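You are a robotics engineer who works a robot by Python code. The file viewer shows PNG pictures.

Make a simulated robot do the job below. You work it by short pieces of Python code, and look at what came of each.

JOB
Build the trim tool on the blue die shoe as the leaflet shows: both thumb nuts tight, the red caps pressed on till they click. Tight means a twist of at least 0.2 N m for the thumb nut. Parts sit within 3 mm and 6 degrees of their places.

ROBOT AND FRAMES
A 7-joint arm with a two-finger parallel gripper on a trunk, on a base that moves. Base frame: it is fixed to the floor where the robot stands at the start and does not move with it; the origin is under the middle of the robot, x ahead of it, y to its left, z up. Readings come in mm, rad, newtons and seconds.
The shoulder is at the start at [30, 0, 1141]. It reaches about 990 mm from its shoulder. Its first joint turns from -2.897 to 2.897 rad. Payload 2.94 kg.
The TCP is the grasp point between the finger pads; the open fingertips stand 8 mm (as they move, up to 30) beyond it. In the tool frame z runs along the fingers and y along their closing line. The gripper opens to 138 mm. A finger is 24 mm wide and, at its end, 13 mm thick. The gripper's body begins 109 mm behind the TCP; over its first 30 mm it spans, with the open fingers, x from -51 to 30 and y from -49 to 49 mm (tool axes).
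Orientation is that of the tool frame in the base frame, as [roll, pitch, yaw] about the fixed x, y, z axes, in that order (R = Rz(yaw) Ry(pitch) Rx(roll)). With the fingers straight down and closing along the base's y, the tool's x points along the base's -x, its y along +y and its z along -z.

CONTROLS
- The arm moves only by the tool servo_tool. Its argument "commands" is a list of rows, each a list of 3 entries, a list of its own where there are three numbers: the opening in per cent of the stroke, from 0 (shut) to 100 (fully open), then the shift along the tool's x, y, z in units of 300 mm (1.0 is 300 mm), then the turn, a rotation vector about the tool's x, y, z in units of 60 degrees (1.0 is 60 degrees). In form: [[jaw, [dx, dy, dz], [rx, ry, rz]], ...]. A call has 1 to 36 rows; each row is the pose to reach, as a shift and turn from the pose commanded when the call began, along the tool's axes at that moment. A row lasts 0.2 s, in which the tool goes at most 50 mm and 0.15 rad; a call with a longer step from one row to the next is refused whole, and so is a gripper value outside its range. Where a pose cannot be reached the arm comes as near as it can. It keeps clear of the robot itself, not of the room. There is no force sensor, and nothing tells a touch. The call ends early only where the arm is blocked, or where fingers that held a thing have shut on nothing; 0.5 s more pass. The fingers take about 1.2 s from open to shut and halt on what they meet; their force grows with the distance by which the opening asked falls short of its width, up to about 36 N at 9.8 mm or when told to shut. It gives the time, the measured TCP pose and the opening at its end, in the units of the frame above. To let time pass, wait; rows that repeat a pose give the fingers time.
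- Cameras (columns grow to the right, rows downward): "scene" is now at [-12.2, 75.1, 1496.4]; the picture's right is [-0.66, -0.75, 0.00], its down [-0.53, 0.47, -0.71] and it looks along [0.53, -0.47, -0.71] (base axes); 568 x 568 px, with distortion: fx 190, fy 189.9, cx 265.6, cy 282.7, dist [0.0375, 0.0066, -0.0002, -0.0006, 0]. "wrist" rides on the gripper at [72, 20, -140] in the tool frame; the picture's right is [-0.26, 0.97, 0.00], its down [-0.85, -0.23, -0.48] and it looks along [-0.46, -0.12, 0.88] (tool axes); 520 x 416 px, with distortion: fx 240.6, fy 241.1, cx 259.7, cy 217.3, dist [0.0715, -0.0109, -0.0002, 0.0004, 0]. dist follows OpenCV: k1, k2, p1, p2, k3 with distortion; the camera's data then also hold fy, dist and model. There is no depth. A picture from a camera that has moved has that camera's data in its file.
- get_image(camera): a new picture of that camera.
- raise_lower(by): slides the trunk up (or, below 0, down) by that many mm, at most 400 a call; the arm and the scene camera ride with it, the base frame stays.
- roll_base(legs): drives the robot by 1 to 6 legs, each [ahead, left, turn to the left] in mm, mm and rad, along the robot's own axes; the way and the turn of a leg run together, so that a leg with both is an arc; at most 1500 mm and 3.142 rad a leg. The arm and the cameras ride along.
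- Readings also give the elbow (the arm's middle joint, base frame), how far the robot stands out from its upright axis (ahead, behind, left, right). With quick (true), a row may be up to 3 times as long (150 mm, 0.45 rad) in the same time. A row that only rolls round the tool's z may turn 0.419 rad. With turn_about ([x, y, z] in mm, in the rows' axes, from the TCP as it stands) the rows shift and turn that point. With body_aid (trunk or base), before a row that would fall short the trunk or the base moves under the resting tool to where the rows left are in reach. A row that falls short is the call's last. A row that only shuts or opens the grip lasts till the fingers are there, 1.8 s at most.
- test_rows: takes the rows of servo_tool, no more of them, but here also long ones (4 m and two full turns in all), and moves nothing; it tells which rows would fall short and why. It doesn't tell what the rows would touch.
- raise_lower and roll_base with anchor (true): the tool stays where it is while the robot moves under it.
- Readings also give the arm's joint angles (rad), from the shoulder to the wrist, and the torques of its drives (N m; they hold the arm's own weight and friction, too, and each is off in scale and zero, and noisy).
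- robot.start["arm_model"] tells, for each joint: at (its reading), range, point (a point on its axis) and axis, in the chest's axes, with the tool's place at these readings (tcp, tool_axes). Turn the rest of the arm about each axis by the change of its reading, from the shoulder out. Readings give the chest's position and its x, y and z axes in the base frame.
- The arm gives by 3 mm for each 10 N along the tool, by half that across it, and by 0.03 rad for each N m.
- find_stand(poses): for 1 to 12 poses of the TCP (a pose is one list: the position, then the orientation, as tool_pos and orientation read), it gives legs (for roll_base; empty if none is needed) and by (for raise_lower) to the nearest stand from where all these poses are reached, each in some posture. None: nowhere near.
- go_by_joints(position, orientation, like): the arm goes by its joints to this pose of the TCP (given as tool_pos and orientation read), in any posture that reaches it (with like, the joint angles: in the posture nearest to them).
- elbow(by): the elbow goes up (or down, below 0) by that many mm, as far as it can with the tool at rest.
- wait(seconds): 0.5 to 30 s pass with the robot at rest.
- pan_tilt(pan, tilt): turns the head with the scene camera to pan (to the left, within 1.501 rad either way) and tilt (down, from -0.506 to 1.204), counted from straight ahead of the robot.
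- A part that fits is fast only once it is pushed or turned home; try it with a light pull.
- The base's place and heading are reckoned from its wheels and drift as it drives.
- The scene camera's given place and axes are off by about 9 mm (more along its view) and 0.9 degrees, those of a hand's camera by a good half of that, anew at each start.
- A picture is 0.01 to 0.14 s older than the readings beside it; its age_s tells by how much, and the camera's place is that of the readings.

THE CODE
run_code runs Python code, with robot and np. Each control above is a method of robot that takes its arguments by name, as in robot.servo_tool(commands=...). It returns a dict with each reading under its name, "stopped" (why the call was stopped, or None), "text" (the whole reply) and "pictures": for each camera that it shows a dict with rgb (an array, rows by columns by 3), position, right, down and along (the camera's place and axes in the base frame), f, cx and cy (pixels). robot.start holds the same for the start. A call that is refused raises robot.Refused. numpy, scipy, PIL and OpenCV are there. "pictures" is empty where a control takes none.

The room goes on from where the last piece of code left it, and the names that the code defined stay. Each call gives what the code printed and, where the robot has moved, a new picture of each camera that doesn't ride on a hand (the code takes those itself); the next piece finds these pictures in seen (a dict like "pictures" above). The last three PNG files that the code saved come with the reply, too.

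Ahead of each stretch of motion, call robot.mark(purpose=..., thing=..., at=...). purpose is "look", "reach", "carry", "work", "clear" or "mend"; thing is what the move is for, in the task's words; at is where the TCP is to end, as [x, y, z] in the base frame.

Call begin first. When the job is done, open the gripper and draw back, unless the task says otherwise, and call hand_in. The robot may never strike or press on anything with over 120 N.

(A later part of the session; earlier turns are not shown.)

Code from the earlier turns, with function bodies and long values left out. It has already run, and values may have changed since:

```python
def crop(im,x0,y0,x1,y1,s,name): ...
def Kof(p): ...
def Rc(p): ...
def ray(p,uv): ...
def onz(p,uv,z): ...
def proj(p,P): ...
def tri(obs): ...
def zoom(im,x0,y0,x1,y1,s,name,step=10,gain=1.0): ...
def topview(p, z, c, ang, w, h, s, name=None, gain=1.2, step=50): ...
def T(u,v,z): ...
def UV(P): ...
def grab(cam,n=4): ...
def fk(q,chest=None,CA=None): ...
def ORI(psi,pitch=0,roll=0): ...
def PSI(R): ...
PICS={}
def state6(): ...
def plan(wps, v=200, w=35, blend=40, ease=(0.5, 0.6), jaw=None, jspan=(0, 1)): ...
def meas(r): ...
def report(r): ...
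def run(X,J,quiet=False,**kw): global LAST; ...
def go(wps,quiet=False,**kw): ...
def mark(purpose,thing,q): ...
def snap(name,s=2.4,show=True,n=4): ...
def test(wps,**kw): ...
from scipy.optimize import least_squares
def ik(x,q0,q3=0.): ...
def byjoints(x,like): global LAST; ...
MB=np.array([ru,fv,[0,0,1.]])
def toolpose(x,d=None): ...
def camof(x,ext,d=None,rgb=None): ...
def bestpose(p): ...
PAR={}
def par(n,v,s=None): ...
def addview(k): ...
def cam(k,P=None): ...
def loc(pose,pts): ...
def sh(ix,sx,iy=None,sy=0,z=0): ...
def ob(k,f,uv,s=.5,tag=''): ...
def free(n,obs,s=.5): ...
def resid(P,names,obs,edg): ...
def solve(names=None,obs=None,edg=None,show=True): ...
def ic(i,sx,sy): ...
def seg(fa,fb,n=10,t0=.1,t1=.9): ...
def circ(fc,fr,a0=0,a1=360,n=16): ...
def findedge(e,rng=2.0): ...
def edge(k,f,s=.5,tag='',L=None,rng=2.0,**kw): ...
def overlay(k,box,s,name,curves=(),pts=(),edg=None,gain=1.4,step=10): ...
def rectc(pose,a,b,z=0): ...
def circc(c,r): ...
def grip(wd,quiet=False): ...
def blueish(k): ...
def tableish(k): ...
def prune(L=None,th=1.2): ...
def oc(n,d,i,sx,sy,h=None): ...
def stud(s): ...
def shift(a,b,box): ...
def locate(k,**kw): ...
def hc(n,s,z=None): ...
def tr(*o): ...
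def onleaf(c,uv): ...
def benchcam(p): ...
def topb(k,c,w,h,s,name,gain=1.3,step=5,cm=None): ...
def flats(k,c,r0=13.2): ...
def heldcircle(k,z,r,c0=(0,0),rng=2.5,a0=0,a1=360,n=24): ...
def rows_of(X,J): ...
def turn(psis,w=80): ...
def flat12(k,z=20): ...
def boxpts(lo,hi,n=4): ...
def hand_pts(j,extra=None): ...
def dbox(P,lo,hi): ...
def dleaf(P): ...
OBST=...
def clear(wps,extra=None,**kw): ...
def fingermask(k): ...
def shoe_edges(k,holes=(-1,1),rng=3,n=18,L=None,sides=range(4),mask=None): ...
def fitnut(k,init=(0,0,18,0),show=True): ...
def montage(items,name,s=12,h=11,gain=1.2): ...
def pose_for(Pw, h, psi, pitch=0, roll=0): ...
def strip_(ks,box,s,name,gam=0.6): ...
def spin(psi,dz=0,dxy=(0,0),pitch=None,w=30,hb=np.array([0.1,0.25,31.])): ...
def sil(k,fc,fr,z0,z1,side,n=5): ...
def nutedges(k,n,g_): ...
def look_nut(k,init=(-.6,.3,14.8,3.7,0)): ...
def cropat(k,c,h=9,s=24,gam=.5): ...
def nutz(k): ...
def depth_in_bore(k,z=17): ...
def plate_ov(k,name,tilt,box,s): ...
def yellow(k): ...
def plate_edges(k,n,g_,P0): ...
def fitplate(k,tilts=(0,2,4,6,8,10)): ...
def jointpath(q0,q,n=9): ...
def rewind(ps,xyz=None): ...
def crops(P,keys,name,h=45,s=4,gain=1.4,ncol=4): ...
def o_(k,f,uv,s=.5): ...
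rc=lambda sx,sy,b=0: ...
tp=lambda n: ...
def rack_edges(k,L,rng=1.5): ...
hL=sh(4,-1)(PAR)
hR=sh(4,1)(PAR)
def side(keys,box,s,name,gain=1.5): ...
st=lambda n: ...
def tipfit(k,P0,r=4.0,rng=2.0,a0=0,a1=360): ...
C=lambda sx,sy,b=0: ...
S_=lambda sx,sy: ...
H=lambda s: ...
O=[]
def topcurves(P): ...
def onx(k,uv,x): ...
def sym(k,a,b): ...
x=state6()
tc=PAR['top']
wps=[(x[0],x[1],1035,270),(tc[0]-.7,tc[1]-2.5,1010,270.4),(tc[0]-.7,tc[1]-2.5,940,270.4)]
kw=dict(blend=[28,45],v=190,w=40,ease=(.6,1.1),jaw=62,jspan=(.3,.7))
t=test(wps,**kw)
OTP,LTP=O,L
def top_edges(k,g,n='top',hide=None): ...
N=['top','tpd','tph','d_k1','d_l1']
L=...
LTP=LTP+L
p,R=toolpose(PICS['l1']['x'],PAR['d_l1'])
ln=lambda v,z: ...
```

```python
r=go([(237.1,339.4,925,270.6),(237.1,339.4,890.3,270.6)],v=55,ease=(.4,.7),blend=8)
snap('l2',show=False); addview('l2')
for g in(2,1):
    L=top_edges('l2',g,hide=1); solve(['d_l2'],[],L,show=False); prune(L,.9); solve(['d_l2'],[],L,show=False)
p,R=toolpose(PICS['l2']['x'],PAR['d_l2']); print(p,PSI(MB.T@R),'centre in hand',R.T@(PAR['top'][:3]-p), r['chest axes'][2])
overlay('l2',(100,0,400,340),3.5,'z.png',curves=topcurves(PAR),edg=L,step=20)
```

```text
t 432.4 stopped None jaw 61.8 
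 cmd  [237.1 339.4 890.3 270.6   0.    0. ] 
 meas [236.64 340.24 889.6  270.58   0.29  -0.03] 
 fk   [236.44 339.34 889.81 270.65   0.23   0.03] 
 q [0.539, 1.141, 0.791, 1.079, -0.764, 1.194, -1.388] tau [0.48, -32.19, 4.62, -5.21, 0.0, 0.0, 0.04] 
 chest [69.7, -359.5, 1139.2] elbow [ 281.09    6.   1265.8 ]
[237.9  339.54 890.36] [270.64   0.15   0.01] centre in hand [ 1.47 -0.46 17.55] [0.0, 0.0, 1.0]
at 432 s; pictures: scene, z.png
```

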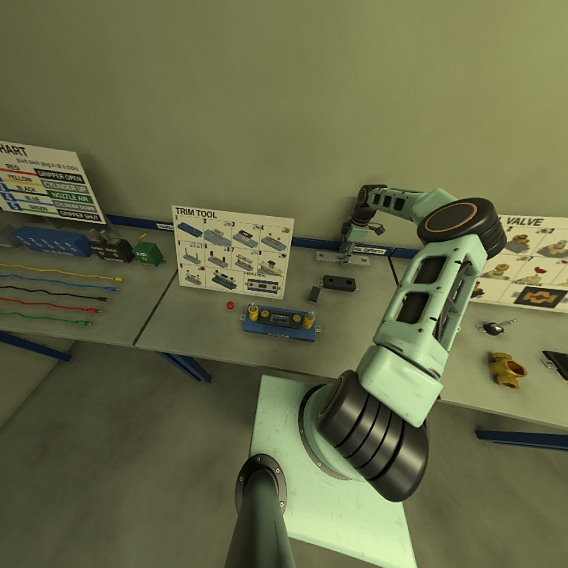

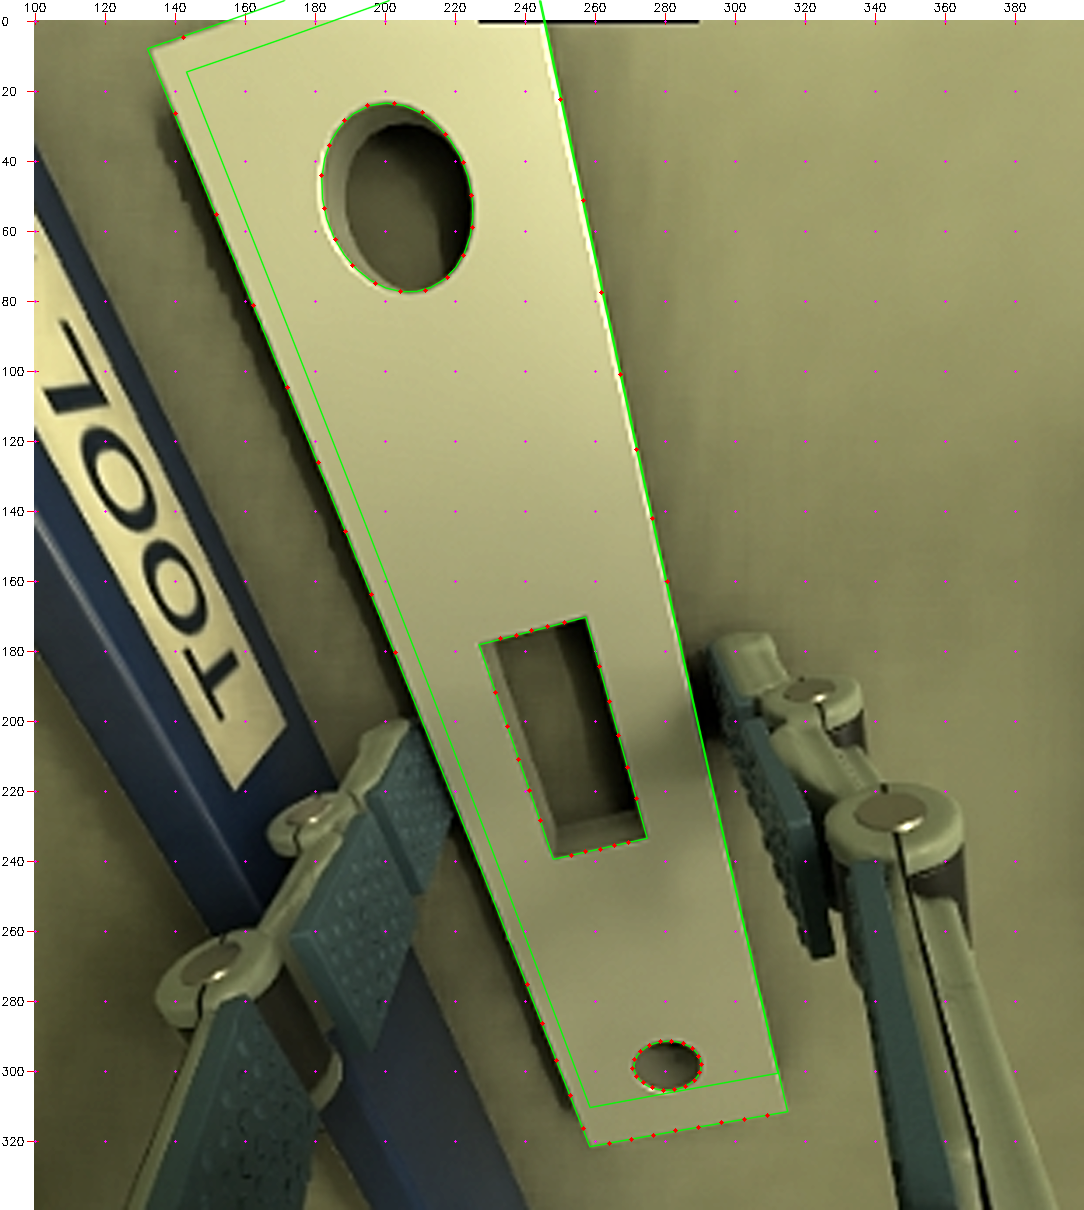

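```python
def heldtop(k):
    # pose of the held plate in the bench frame, from the view's own pose
    p,R=toolpose(PICS[k]['x'],PAR['d_'+k]); c=p+R@HT; par('tph_',[*c,PICS[k]['x'][3]-270,0,0],[3,3,3,2,1,2])
    for g in(2.5,1.5,1):
        L=top_edges(k,g,'tph_',hide=1); solve(['tph_'],[],L,show=False); prune(L,.9); solve(['tph_'],[],L,show=False)
    P=PAR['tph_']; print(k,'n',sum(e['ok'].sum() for e in L),'plate',P,'in hand',R.T@(P[:3]-p),'holes',loc(P,[[-94.06,0,-14],[94.06,0,-14]]).ravel()); return P
HT=np.array([1.47,0,17.55])
r=grip(0,quiet=True); print(r['gripper_width']); assert 50<r['gripper_width']<56
mark('carry','top plate',(-9.4,-22.6,968))
x=state6(); r=go([(x[0],x[1],900,270.6),(x[0],x[1]-12,930,270.6)],v=60,ease=(.6,.4),blend=8)
snap('l3'); addview('l3'); heldtop('l3')
```

```text
53.8
t 435.2 stopped None jaw 53.8 
 cmd  [237.1 327.4 930.  270.6   0.    0. ] 
 meas [236.49 327.89 929.4  270.58   0.29   0.09] 
 fk   [236.76 328.12 928.9  270.59   0.21   0.14] 
 q [0.571, 1.056, 0.81, 1.138, -0.731, 1.222, -1.384] tau [-0.15, -33.97, 5.13, -6.24, 0.01, 0.21, 0.07] 
 chest [70.1, -359.6, 1139.1] elbow [ 279.69   -9.05 1300.5 ]
l3 n 85 plate [238.14 327.83 911.69   0.38  -0.11   0.17] in hand [ 1.26  0.31 17.79] holes [144.04 327.19 897.97 332.15 328.42 897.42]
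at 435 s; pictures: scene, w_l3.png
```

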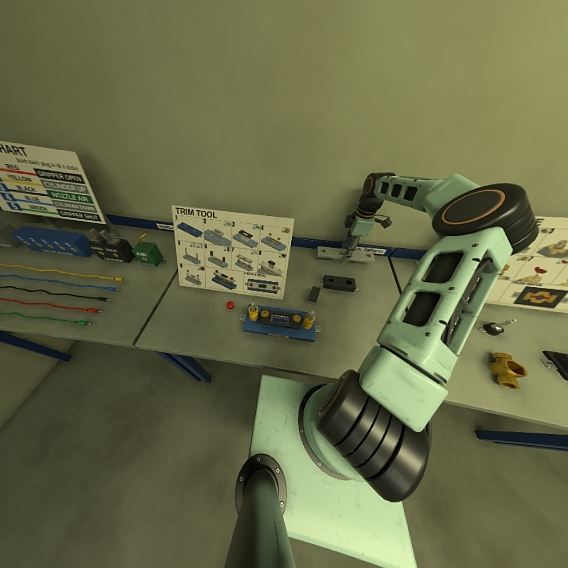

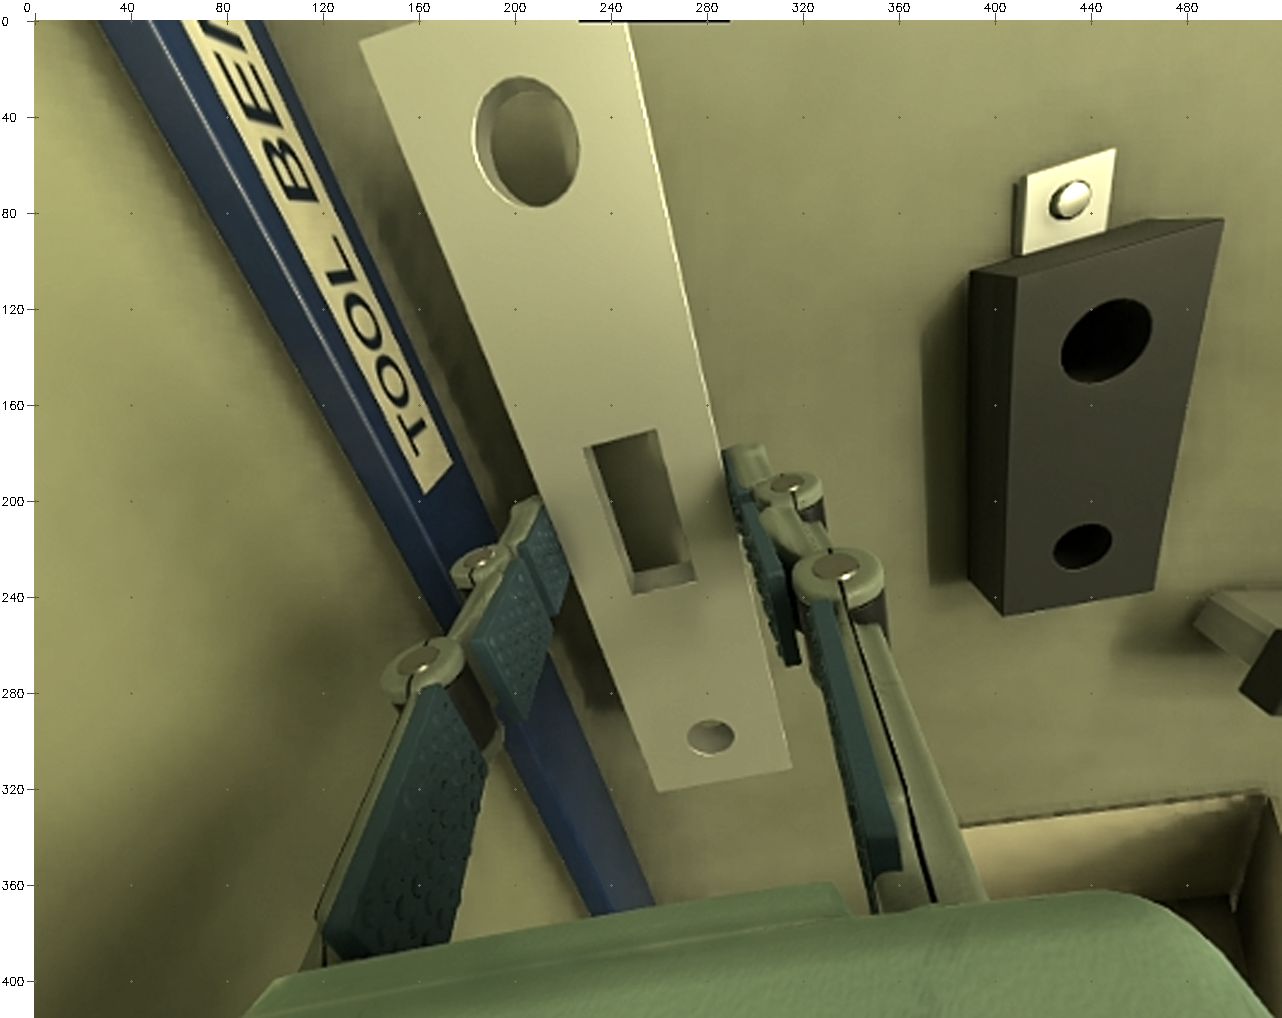

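```python
HT=np.array([1.26,.31,17.8])
wps=[(225,200,1030,270.4),(130,-5,1032,270.2),(-9.5,-22.7,1030,270.2),(-9.5,-22.7,1013.5,270.2)]
kw=dict(blend=[70,80,15],v=170,w=40,ease=(.8,1.2))
t=test(wps,**kw); clear(wps,extra=boxpts((-118,-27,17),(120,27,32),9),**kw); assert 'every' in t['text']
r=go(wps,**kw); snap('l4'); p,R=locate('l4'); heldtop('l4'); print(hL,hR)
```

```text
21 every row is in reach 
clearance {'wall': (27, [237.0, 327.0, 930.0, 271.0]), 'rail': (23, [237.0, 327.0, 930.0, 271.0]), 'rack': (54, [233.0, 285.0, 964.0, 271.0]), 'pilLeft': (6, [-10.0, -23.0, 1014.0, 270.0]), 'pilRight': (6, [-10.0, -23.0, 1014.0, 270.0]), 'sprL': (44, [-10.0, -23.0, 1014.0, 270.0]), 'sprR': (44, [-10.0, -23.0, 1014.0, 270.0])}
t 439.8 stopped None jaw 53.8 
 cmd  [  -9.5  -22.7 1013.5  270.2    0.     0. ] 
 meas [  -9.4   -22.76 1013.4   270.01    0.06    0.03] 
 fk   [  -9.4   -22.9  1012.64  270.05    0.05   -0.03] 
 q [1.689, 0.038, 2.168, 2.353, -0.042, 0.81, -1.068] tau [0.3, 7.11, 0.93, -6.67, -0.08, 0.11, 0.1] 
 chest [69.9, -359.4, 1140.8] elbow [ 123.9  -265.77 1498.7 ]
l4 n 16 tool [  -9.27  -22.02 1013.25] [269.99   0.06   0.03] d [-0.06 -0.15  0.   -0.01  0.   -0.03] true-cmd [ 0.23  0.68 -0.25]
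l4 n 80 plate [ -8.11 -22.25 995.43  -0.2   -0.4    0.09] in hand [ 1.18  0.24 17.82] holes [-102.19  -22.02  981.58   85.93  -22.68  981.29]
[-102.05  -22.36  880.64] [ 86.24 -22.92 880.64]
at 440 s; pictures: scene, w_l4.png
```

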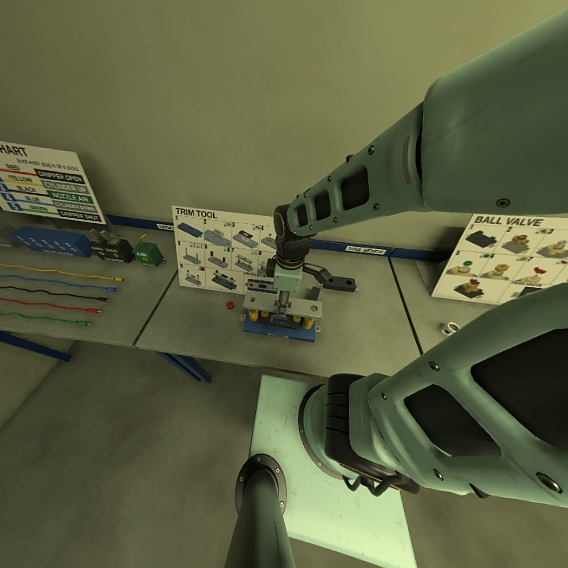

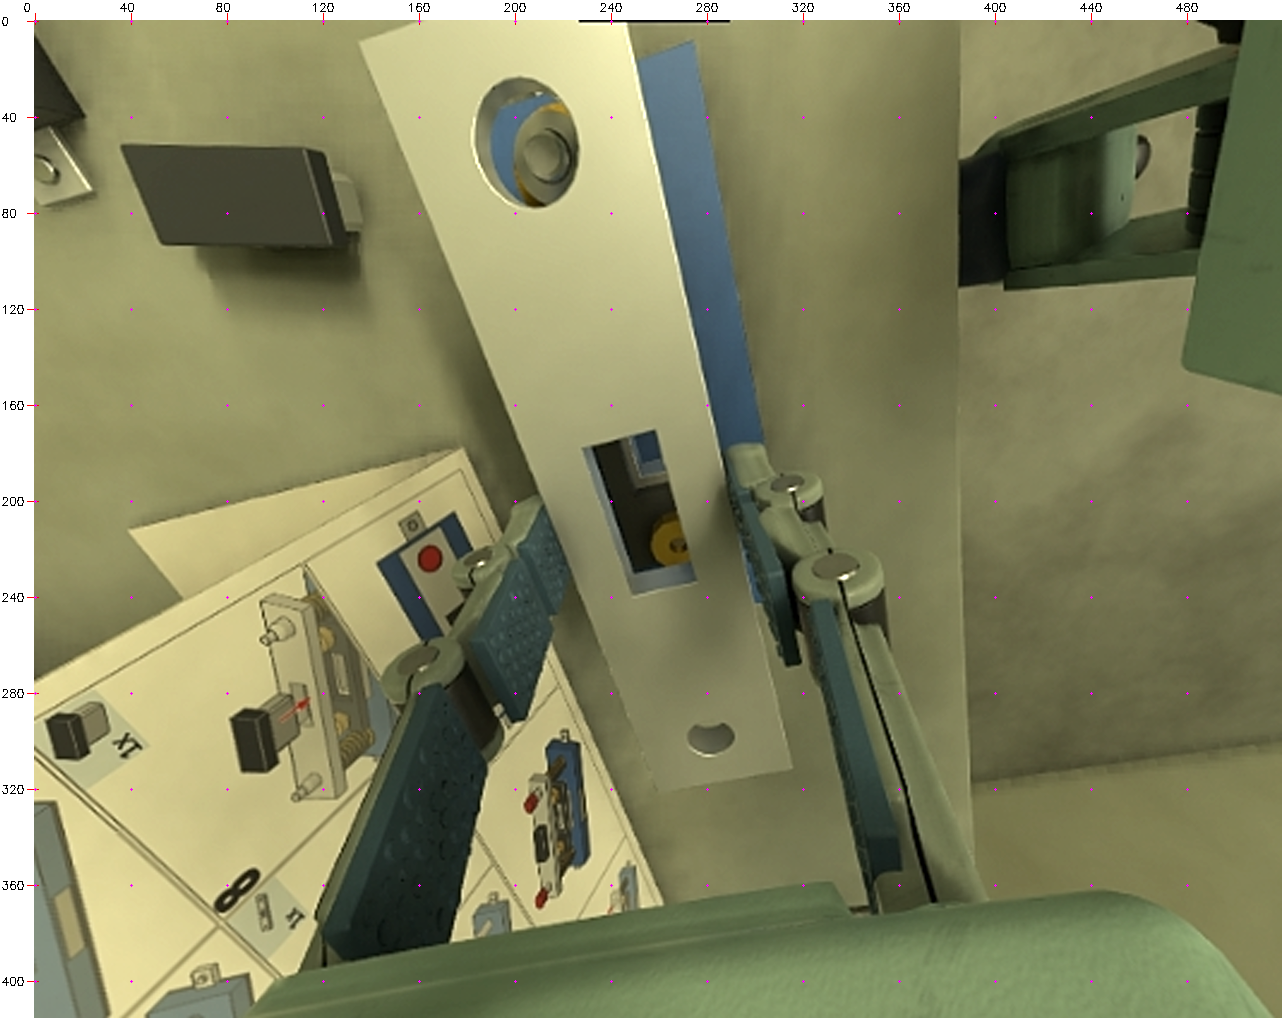

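```python
tp_,n_=tipfit('l4',(86.2,-22.7,975)); print(tp_,n_)
assert np.hypot(tp_[0]-85.93,tp_[1]+22.68)<1.2
x=state6(); wps=[(x[0]+.2,x[1]-.1,1005,270.2),(x[0]+.2,x[1]-.1,967.3,270.2)]
t=test(wps); assert 'every' in t['text']
r=go(wps,v=28,ease=(.4,.6),blend=4); print(r['chest axes'][2])
snap('l5'); p,R=locate('l5'); heldtop('l5'); print(tipfit('l5',(86.2,-22.7,975)),tipfit('l5',(-102,-22.3,975)))
```

```text
[ 86.   -22.2    4.31] 18
4 every row is in reach 
t 443.0 stopped None jaw 53.8 
 cmd  [ -9.3 -22.8 967.3 270.2   0.    0. ] 
 meas [ -8.3  -22.98 968.5  270.01   0.06   0.03] 
 fk   [ -8.93 -22.77 967.38 270.11   0.12   0.06] 
 q [0.71, 0.229, 1.253, 2.407, -0.344, 0.689, -0.773] tau [0.79, -8.81, 2.47, -5.61, 0.12, 0.05, 0.05] 
 chest [69.8, -359.5, 1140.4] elbow [ 158.91 -202.94 1489.5 ]
[0.0002, 0.0001, 1.0]
l5 n 9 tool [ -8.62 -22.53 968.33] [270.03   0.11   0.05] d [ 0.    0.56 -0.05  0.02 -0.   -0.01] true-cmd [0.68 0.27 1.03]
l5 n 69 plate [ -7.73 -22.61 950.14  -0.28   0.29   0.15] in hand [ 0.92  0.09 18.19] holes [-101.82  -22.09  936.4    86.29  -22.99  935.89]
(array([ 86.22, -22.81,   4.04]), 16) (array([-102.23,  -22.47,    3.76]), 15)
at 443 s; pictures: scene, w_l5.png
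```

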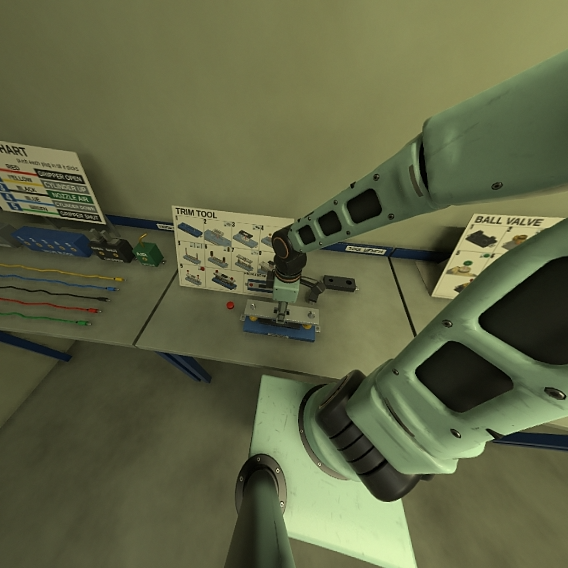

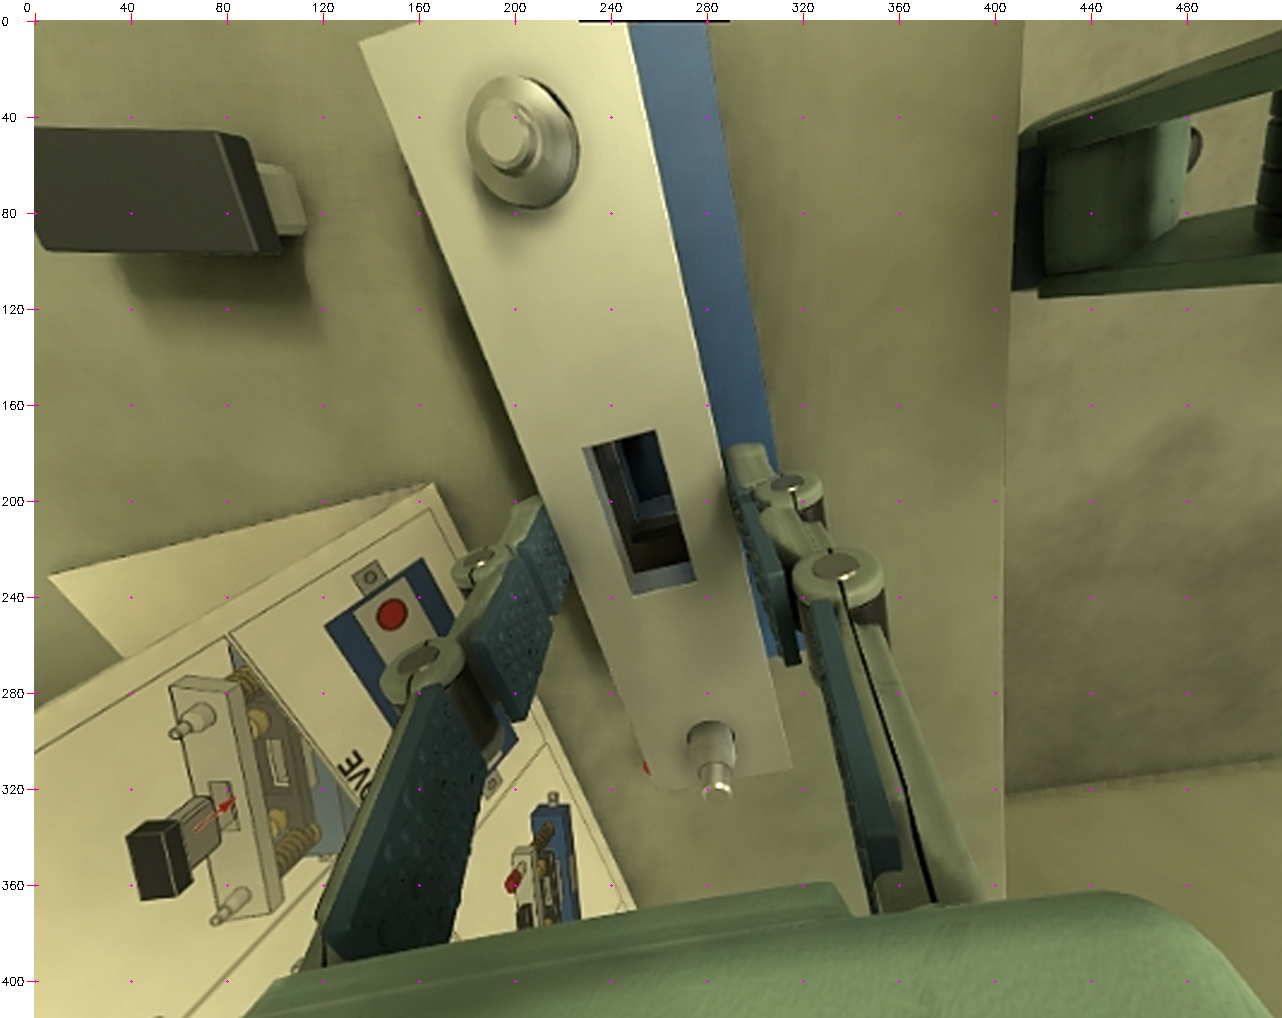

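```python
print([onz(cam('h1'),uv,903.5) for uv in((329,36.5),(360.5,46),(332.5,122),(303.5,114))])
par('pun',[108,98,903.5,75]); par('pud',[31,14.5,25,10]); par('puh',[12,40])
PC=lambda sx,sy,b=0,n='pun':(lambda P:loc(P[n],[sx*P['pud'][0],sy*P['pud'][1],-b*P['puh'][0]]))
PB=lambda sx,sy,b=1,n='pun':(lambda P:loc(P[n],[sx*P['pud'][2],sy*P['pud'][3],-P['puh'][b]]))
O=[]
o_('h1',PC(-1,-1),(329,36.7),1);o_('h1',PC(-1,1),(360.5,46));o_('h1',PC(1,1),(332.5,122.3))
o_('l4',PC(1,-1),(35.5,50.8));o_('l4',PC(1,1),(52.5,93.2));o_('l4',PC(-1,1),(123.5,94));o_('l4',PC(-1,-1),(113,53));o_('l4',PC(-1,1,1),(130.5,94.3))
o_('k4',PC(1,-1),(48,194));o_('k4',PC(1,1),(64,227));o_('k4',PC(-1,1),(141.5,225.5));o_('k4',PC(-1,-1,1),(140,186.5));o_('k4',PC(1,-1,1),(60.5,187.5))
N=['pun','pud','puh']; solve(N,O,[])
def puncurves(P,n='pun'): return [rectc(P[n],*P['pud'][:2]),rectc(P[n],*P['pud'][:2],-P['puh'][0]),rectc(P[n],*P['pud'][2:],-P['puh'][1])]
montage([(k,puncurves(PAR),PAR['pun'][:3]-[0,0,15]) for k in('h1','h4','k3','k4','l4','g0','k1','b1','i1','h2')],'z.png',s=3,h=58,gain=1.5)
```

```text
[array([115.43,  65.75, 903.5 ]), array([ 87.8 ,  72.78, 903.5 ]), array([102.29, 131.64, 903.5 ]), array([131.43, 123.96, 903.5 ])]
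rms 0.664
  pun [108.82  98.81 904.35  75.86] +- [0.13 0.23 0.36 0.25]
  pud [30.35 14.49 25.   10.  ] +- [   0.15    0.14 1000.   1000.  ]
  puh [12.78 40.  ] +- [   0.47 1000.  ]
at 443 s; pictures: z.png
```

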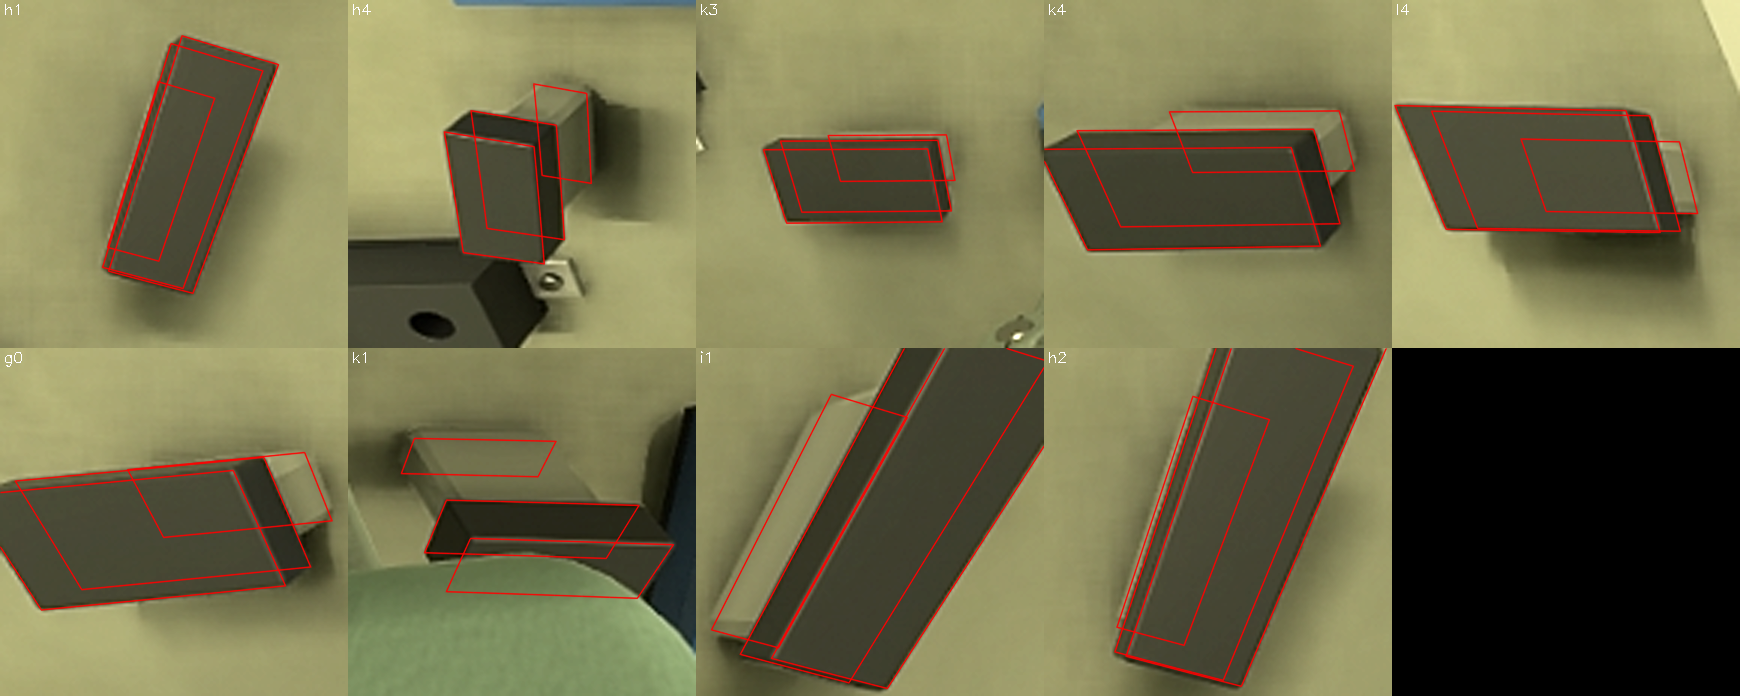

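```python
OPU=O
x=state6(); mark('clear','top plate',(x[0],x[1],1020)); grip(68,quiet=True)
snap('l6',show=False); locate('l6'); heldtop('l6')
OBST['top']=lambda P:dbox(P,(-126,-50,936),(110,5,951))
pu=PAR['pun']; mark('reach','punch',(pu[0],pu[1],924))
wps=[(x[0],x[1],1020,272),(pu[0]-.5,pu[1]-.3,1000,341),(pu[0]-.5,pu[1]-.3,924,345.9)]
kw=dict(blend=[22,35],v=150,w=40,ease=(.5,.9),jaw=46,jspan=(.25,.7))
t=test(wps,**kw); clear(wps,**kw); assert 'every' in t['text']
r=go(wps,**kw); snap('m1'); addview('m1'); print(PICS['m1']['x'])
def pun_edges(k,g,n='pun'):
    L=[]
    for a,b in(((1,-1),(-1,-1)),((1,1),(-1,1)),((-1,-1),(-1,1)),((1,-1,1),(1,1,1))): edge(k,seg(PC(*a,n=n),PC(*b,n=n),8,.1,.9),L=L,rng=g)
    return L
for g in(2.5,1.2):
    L=pun_edges('m1',g); solve(['pun','pud','puh','d_m1'],OPU,L,show=False); prune(L,.9); solve(['pun','pud','puh','d_m1'],OPU,L,show=g<2)
p,R=toolpose(PICS['m1']['x'],PAR['d_m1']); print(p,PSI(MB.T@R),'centre in hand',R.T@(PAR['pun'][:3]-p))
overlay('m1',(190,140,320,270),8,'z.png',curves=puncurves(PAR),edg=L,step=10)
```

```text
l6 n 9 tool [ -9.11 -21.96 966.88] [269.99   0.08   0.04] d [ 0.    0.1  -0.01  0.01 -0.   -0.01] true-cmd [ 0.19  0.84 -0.42]
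l6 n 68 plate [ -8.19 -22.15 948.27  -0.25   0.55   0.37] in hand [ 0.94  0.2  18.61] holes [-102.34  -21.6   934.87   85.77  -22.43  933.67]
16 every row is in reach 
clearance {'punch': (0, [108.0, 99.0, 933.0, 345.0]), 'rack': (59, [108.0, 99.0, 926.0, 346.0]), 'tool': (20, [-9.0, -23.0, 967.0, 270.0]), 'pilRight': (7, [39.0, 27.0, 1012.0, 300.0]), 'sprR': (43, [56.0, 45.0, 1009.0, 310.0]), 'top': (0, [-9.0, -23.0, 967.0, 270.0])}
t 447.3 stopped None jaw 46.0 
 cmd  [108.32  98.51 924.   345.9    0.     0.  ] 
 meas [109.39  98.82 925.6  345.92   0.17  -0.09] 
 fk   [107.96  98.24 923.78 345.85   0.14   0.11] 
 q [0.897, 0.745, 1.178, 2.15, -0.92, 0.902, -2.054] tau [0.22, -17.92, 4.78, -3.66, -0.05, -0.02, 0.11] 
 chest [69.6, -359.5, 1140.7] elbow [ 302.5  -113.39 1398.3 ]
[108.49  98.78 924.91 345.83   0.15  -0.01]
rms 0.789
  pun [108.85  98.78 904.39  75.89] +- [0.13 0.19 0.35 0.2 ]
  pud [30.43 14.85 25.   10.  ] +- [   0.12    0.09 1000.   1000.  ]
  puh [12.92 40.  ] +- [   0.48 1000.  ]
  d_m1 [-0.29 -0.08 -1.19  0.   -0.   -0.02] +- [0.21 0.32 0.64 0.08 0.08 0.08]
[108.19  98.7  923.72] [345.82   0.14  -0.01] centre in hand [ 0.29  0.62 19.33]
at 447 s; pictures: scene, w_m1.png, z.png
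```

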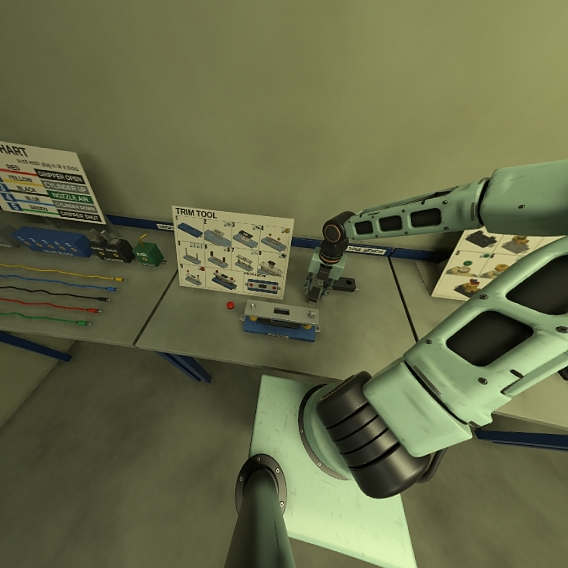

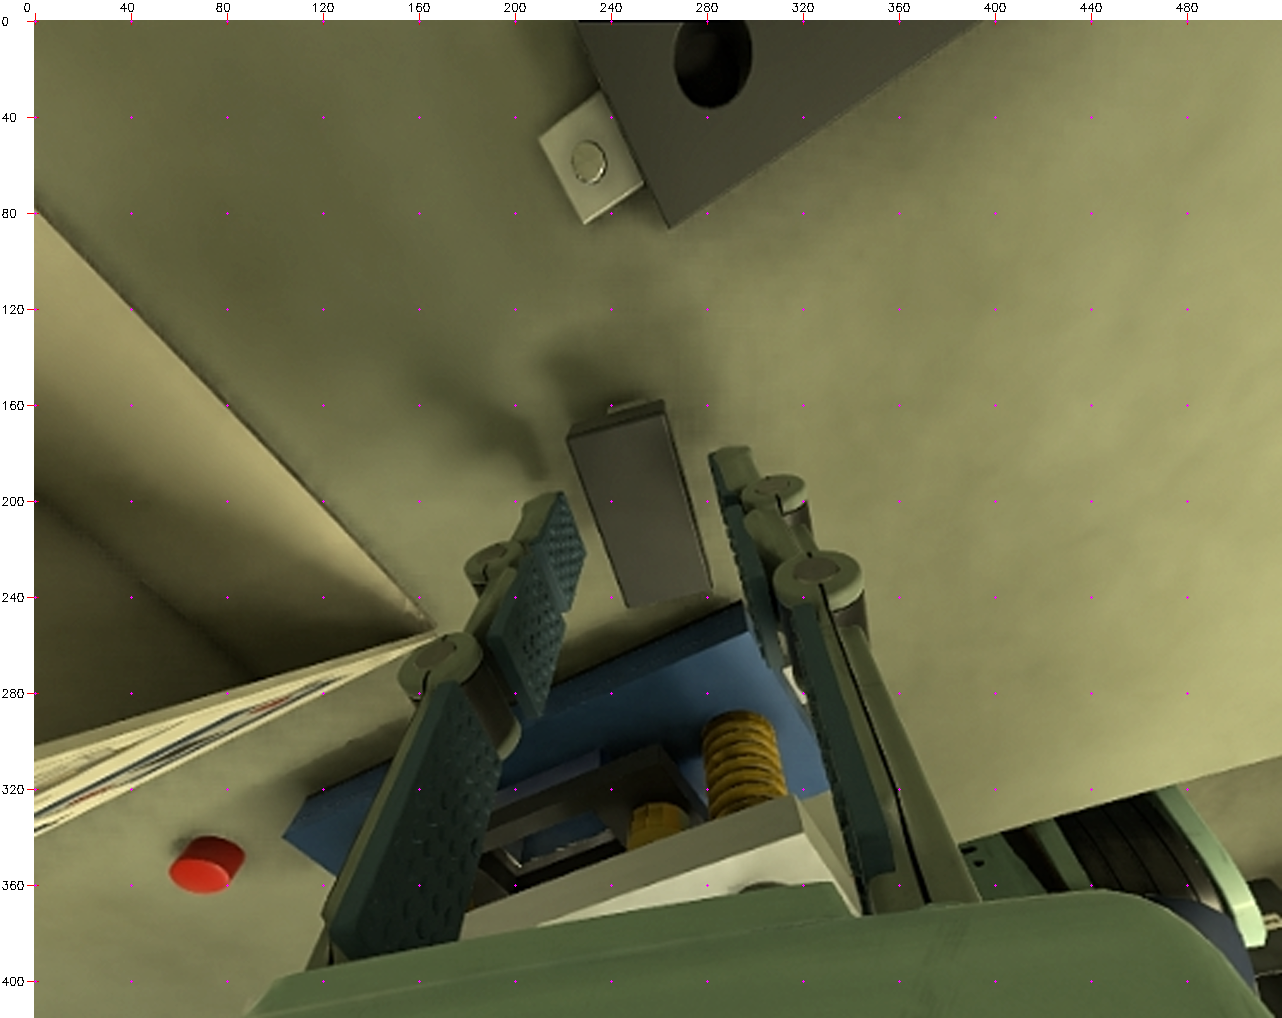

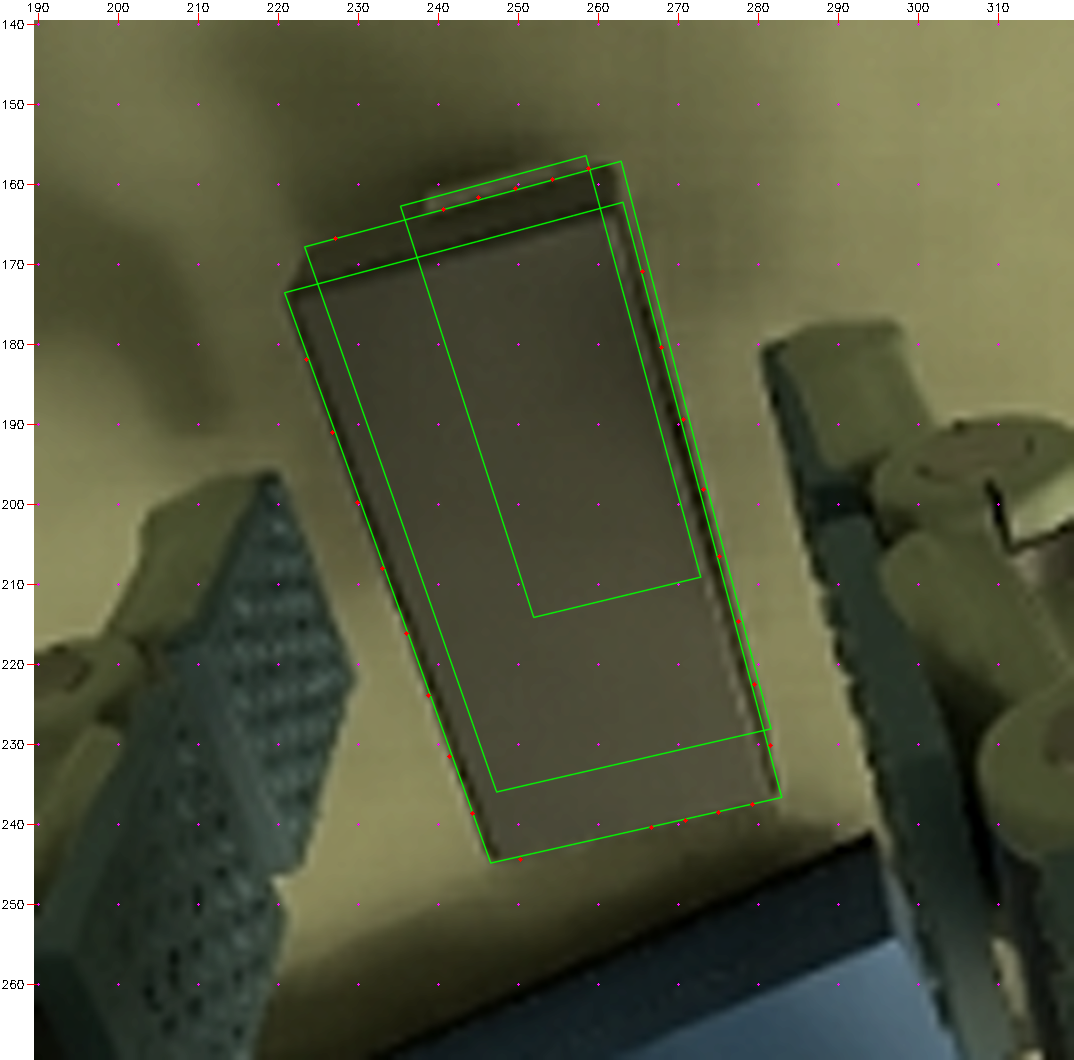

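```python
r=grip(0,quiet=True); print(r['gripper_width']); snap('m2',show=False); assert 26<r['gripper_width']<32
mark('carry','punch',(-8.4,-22.4,981)); OBST.pop('punch'); x=state6()
wps=[(x[0],x[1],1000,344),(30,35,1045,295),(-8.6,-22.8,1040,271),(-8.6,-22.8,1019,269.9)]
kw=dict(blend=[40,40,18],v=150,w=40,ease=(.6,.9))
t=test(wps,**kw); clear(wps,extra=np.vstack([boxpts((-31,-15,19),(31,15,33),5),boxpts((-26,-11,33),(26,11,66),5)]),**kw); assert 'every' in t['text']
r=go(wps,**kw); snap('m3'); locate('m3')
par('top2',[-8.0,-22.3,948.5,-.25,0,0],[1,1,1,.4,.5,.3])
for g in(2.5,1.2):
    L=top_edges('m3',g,'top2',hide=1); L=L[:5]+L[9:10]; L=L[:5]; solve(['top2'],[],L,show=False); prune(L,.9); solve(['top2'],[],L,show=g<2)
p,R=toolpose(PICS['m3']['x'],PAR['d_m3'])
par('pun2',[*(p+R@[.3,.2,19.4]),PICS['m3']['x'][3]-270],[2,2,.3,2])
for g in(2,1.2):
    L2=pun_edges('m3',g,'pun2'); solve(['pun2'],[],L2,show=False); prune(L2,.9); solve(['pun2'],[],L2,show=g<2)
P2={**PAR,'top':PAR['top2']}
overlay('m3',(150,10,350,290),4.5,'z.png',curves=puncurves(PAR,'pun2')+topcurves(P2)[::2],edg=L+L2,step=20)
```

```text
30.1
16 every row is in reach 
clearance {'rack': (42, [108.0, 99.0, 924.0, 346.0]), 'tool': (36, [-9.0, -23.0, 1019.0, 270.0]), 'pilLeft': (55, [-9.0, -23.0, 1020.0, 270.0]), 'pilRight': (38, [14.0, 11.0, 1042.0, 285.0]), 'sprL': (54, [-9.0, -23.0, 1019.0, 270.0]), 'sprR': (50, [14.0, 11.0, 1042.0, 285.0]), 'top': (2, [-9.0, -23.0, 1019.0, 270.0])}
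t 451.6 stopped None jaw 30.1 
 cmd  [  -8.6  -22.8 1019.   269.9    0.     0. ] 
 meas [  -9.5   -24.33 1019.8   270.01   -0.06   -0.03] 
 fk   [  -7.92  -23.54 1018.32  270.     -0.18   -0.05] 
 q [1.372, 0.119, 1.89, 2.347, -0.155, 0.84, -0.951] tau [0.56, 1.92, 1.69, -7.08, -0.1, 0.25, 0.12] 
 chest [69.9, -359.4, 1140.8] elbow [ 154.   -258.74 1501.9 ]
m3 n 22 tool [  -8.01  -23.23 1018.72] [270.01  -0.14  -0.02] d [ 0.17  0.34 -0.15  0.02 -0.01 -0.02] true-cmd [ 0.59 -0.43 -0.28]
rms 0.654
  top2 [ -7.44 -22.54 948.74  -0.1    0.12   0.16] +- [0.18 0.15 0.34 0.1  0.46 0.22]
rms 0.618
  pun2 [ -7.51 -23.39 999.44   1.47] +- [0.15 0.15 0.27 0.44]
at 452 s; pictures: scene, w_m3.png, z.png
```

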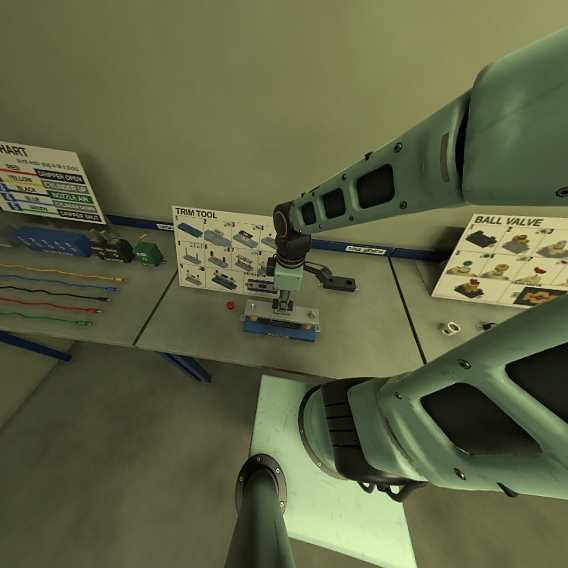

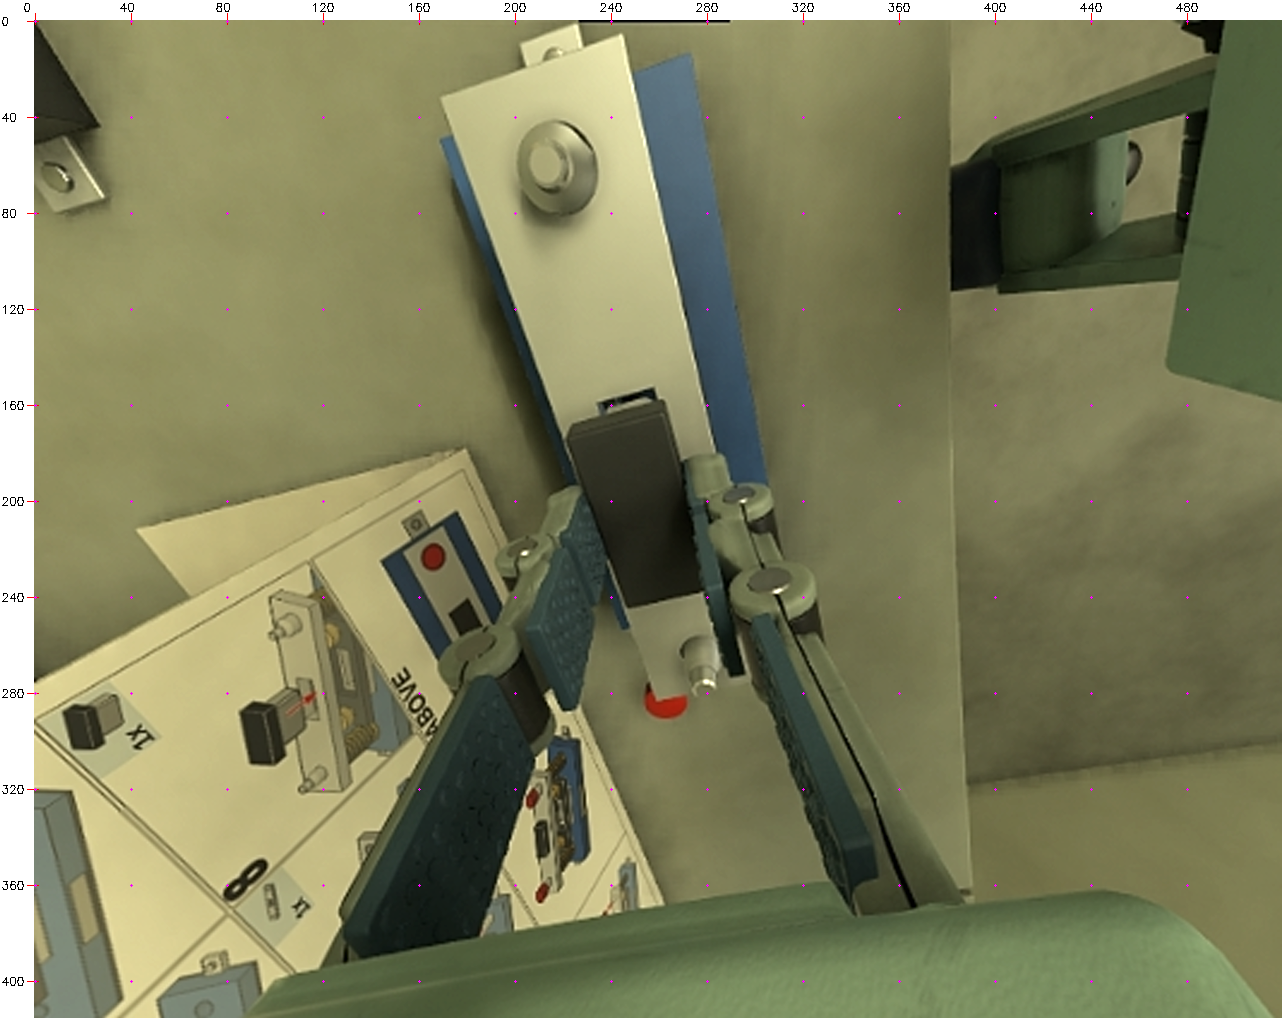

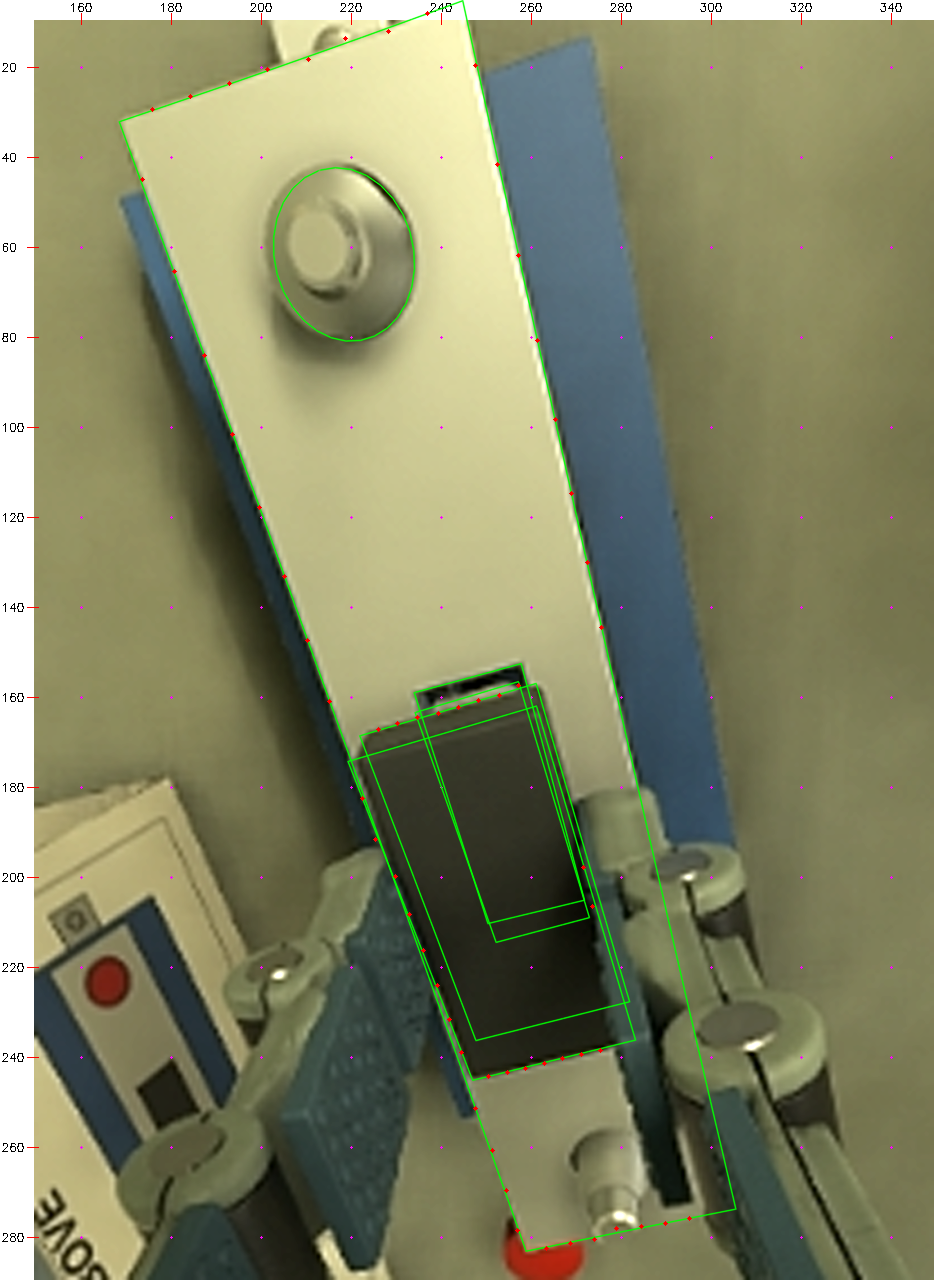

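```python
side(['m1','m3'],(216,146,272,182),14,'z.png',1.6); side(['m1','m3'],(236,222,292,252),14,'z1.png',1.6)
print('slot in hand',R.T@(PAR['top2'][:3]-p))
```

```text
slot in hand [ 0.4  -0.71 69.98]
at 452 s; pictures: z.png, z1.png
```

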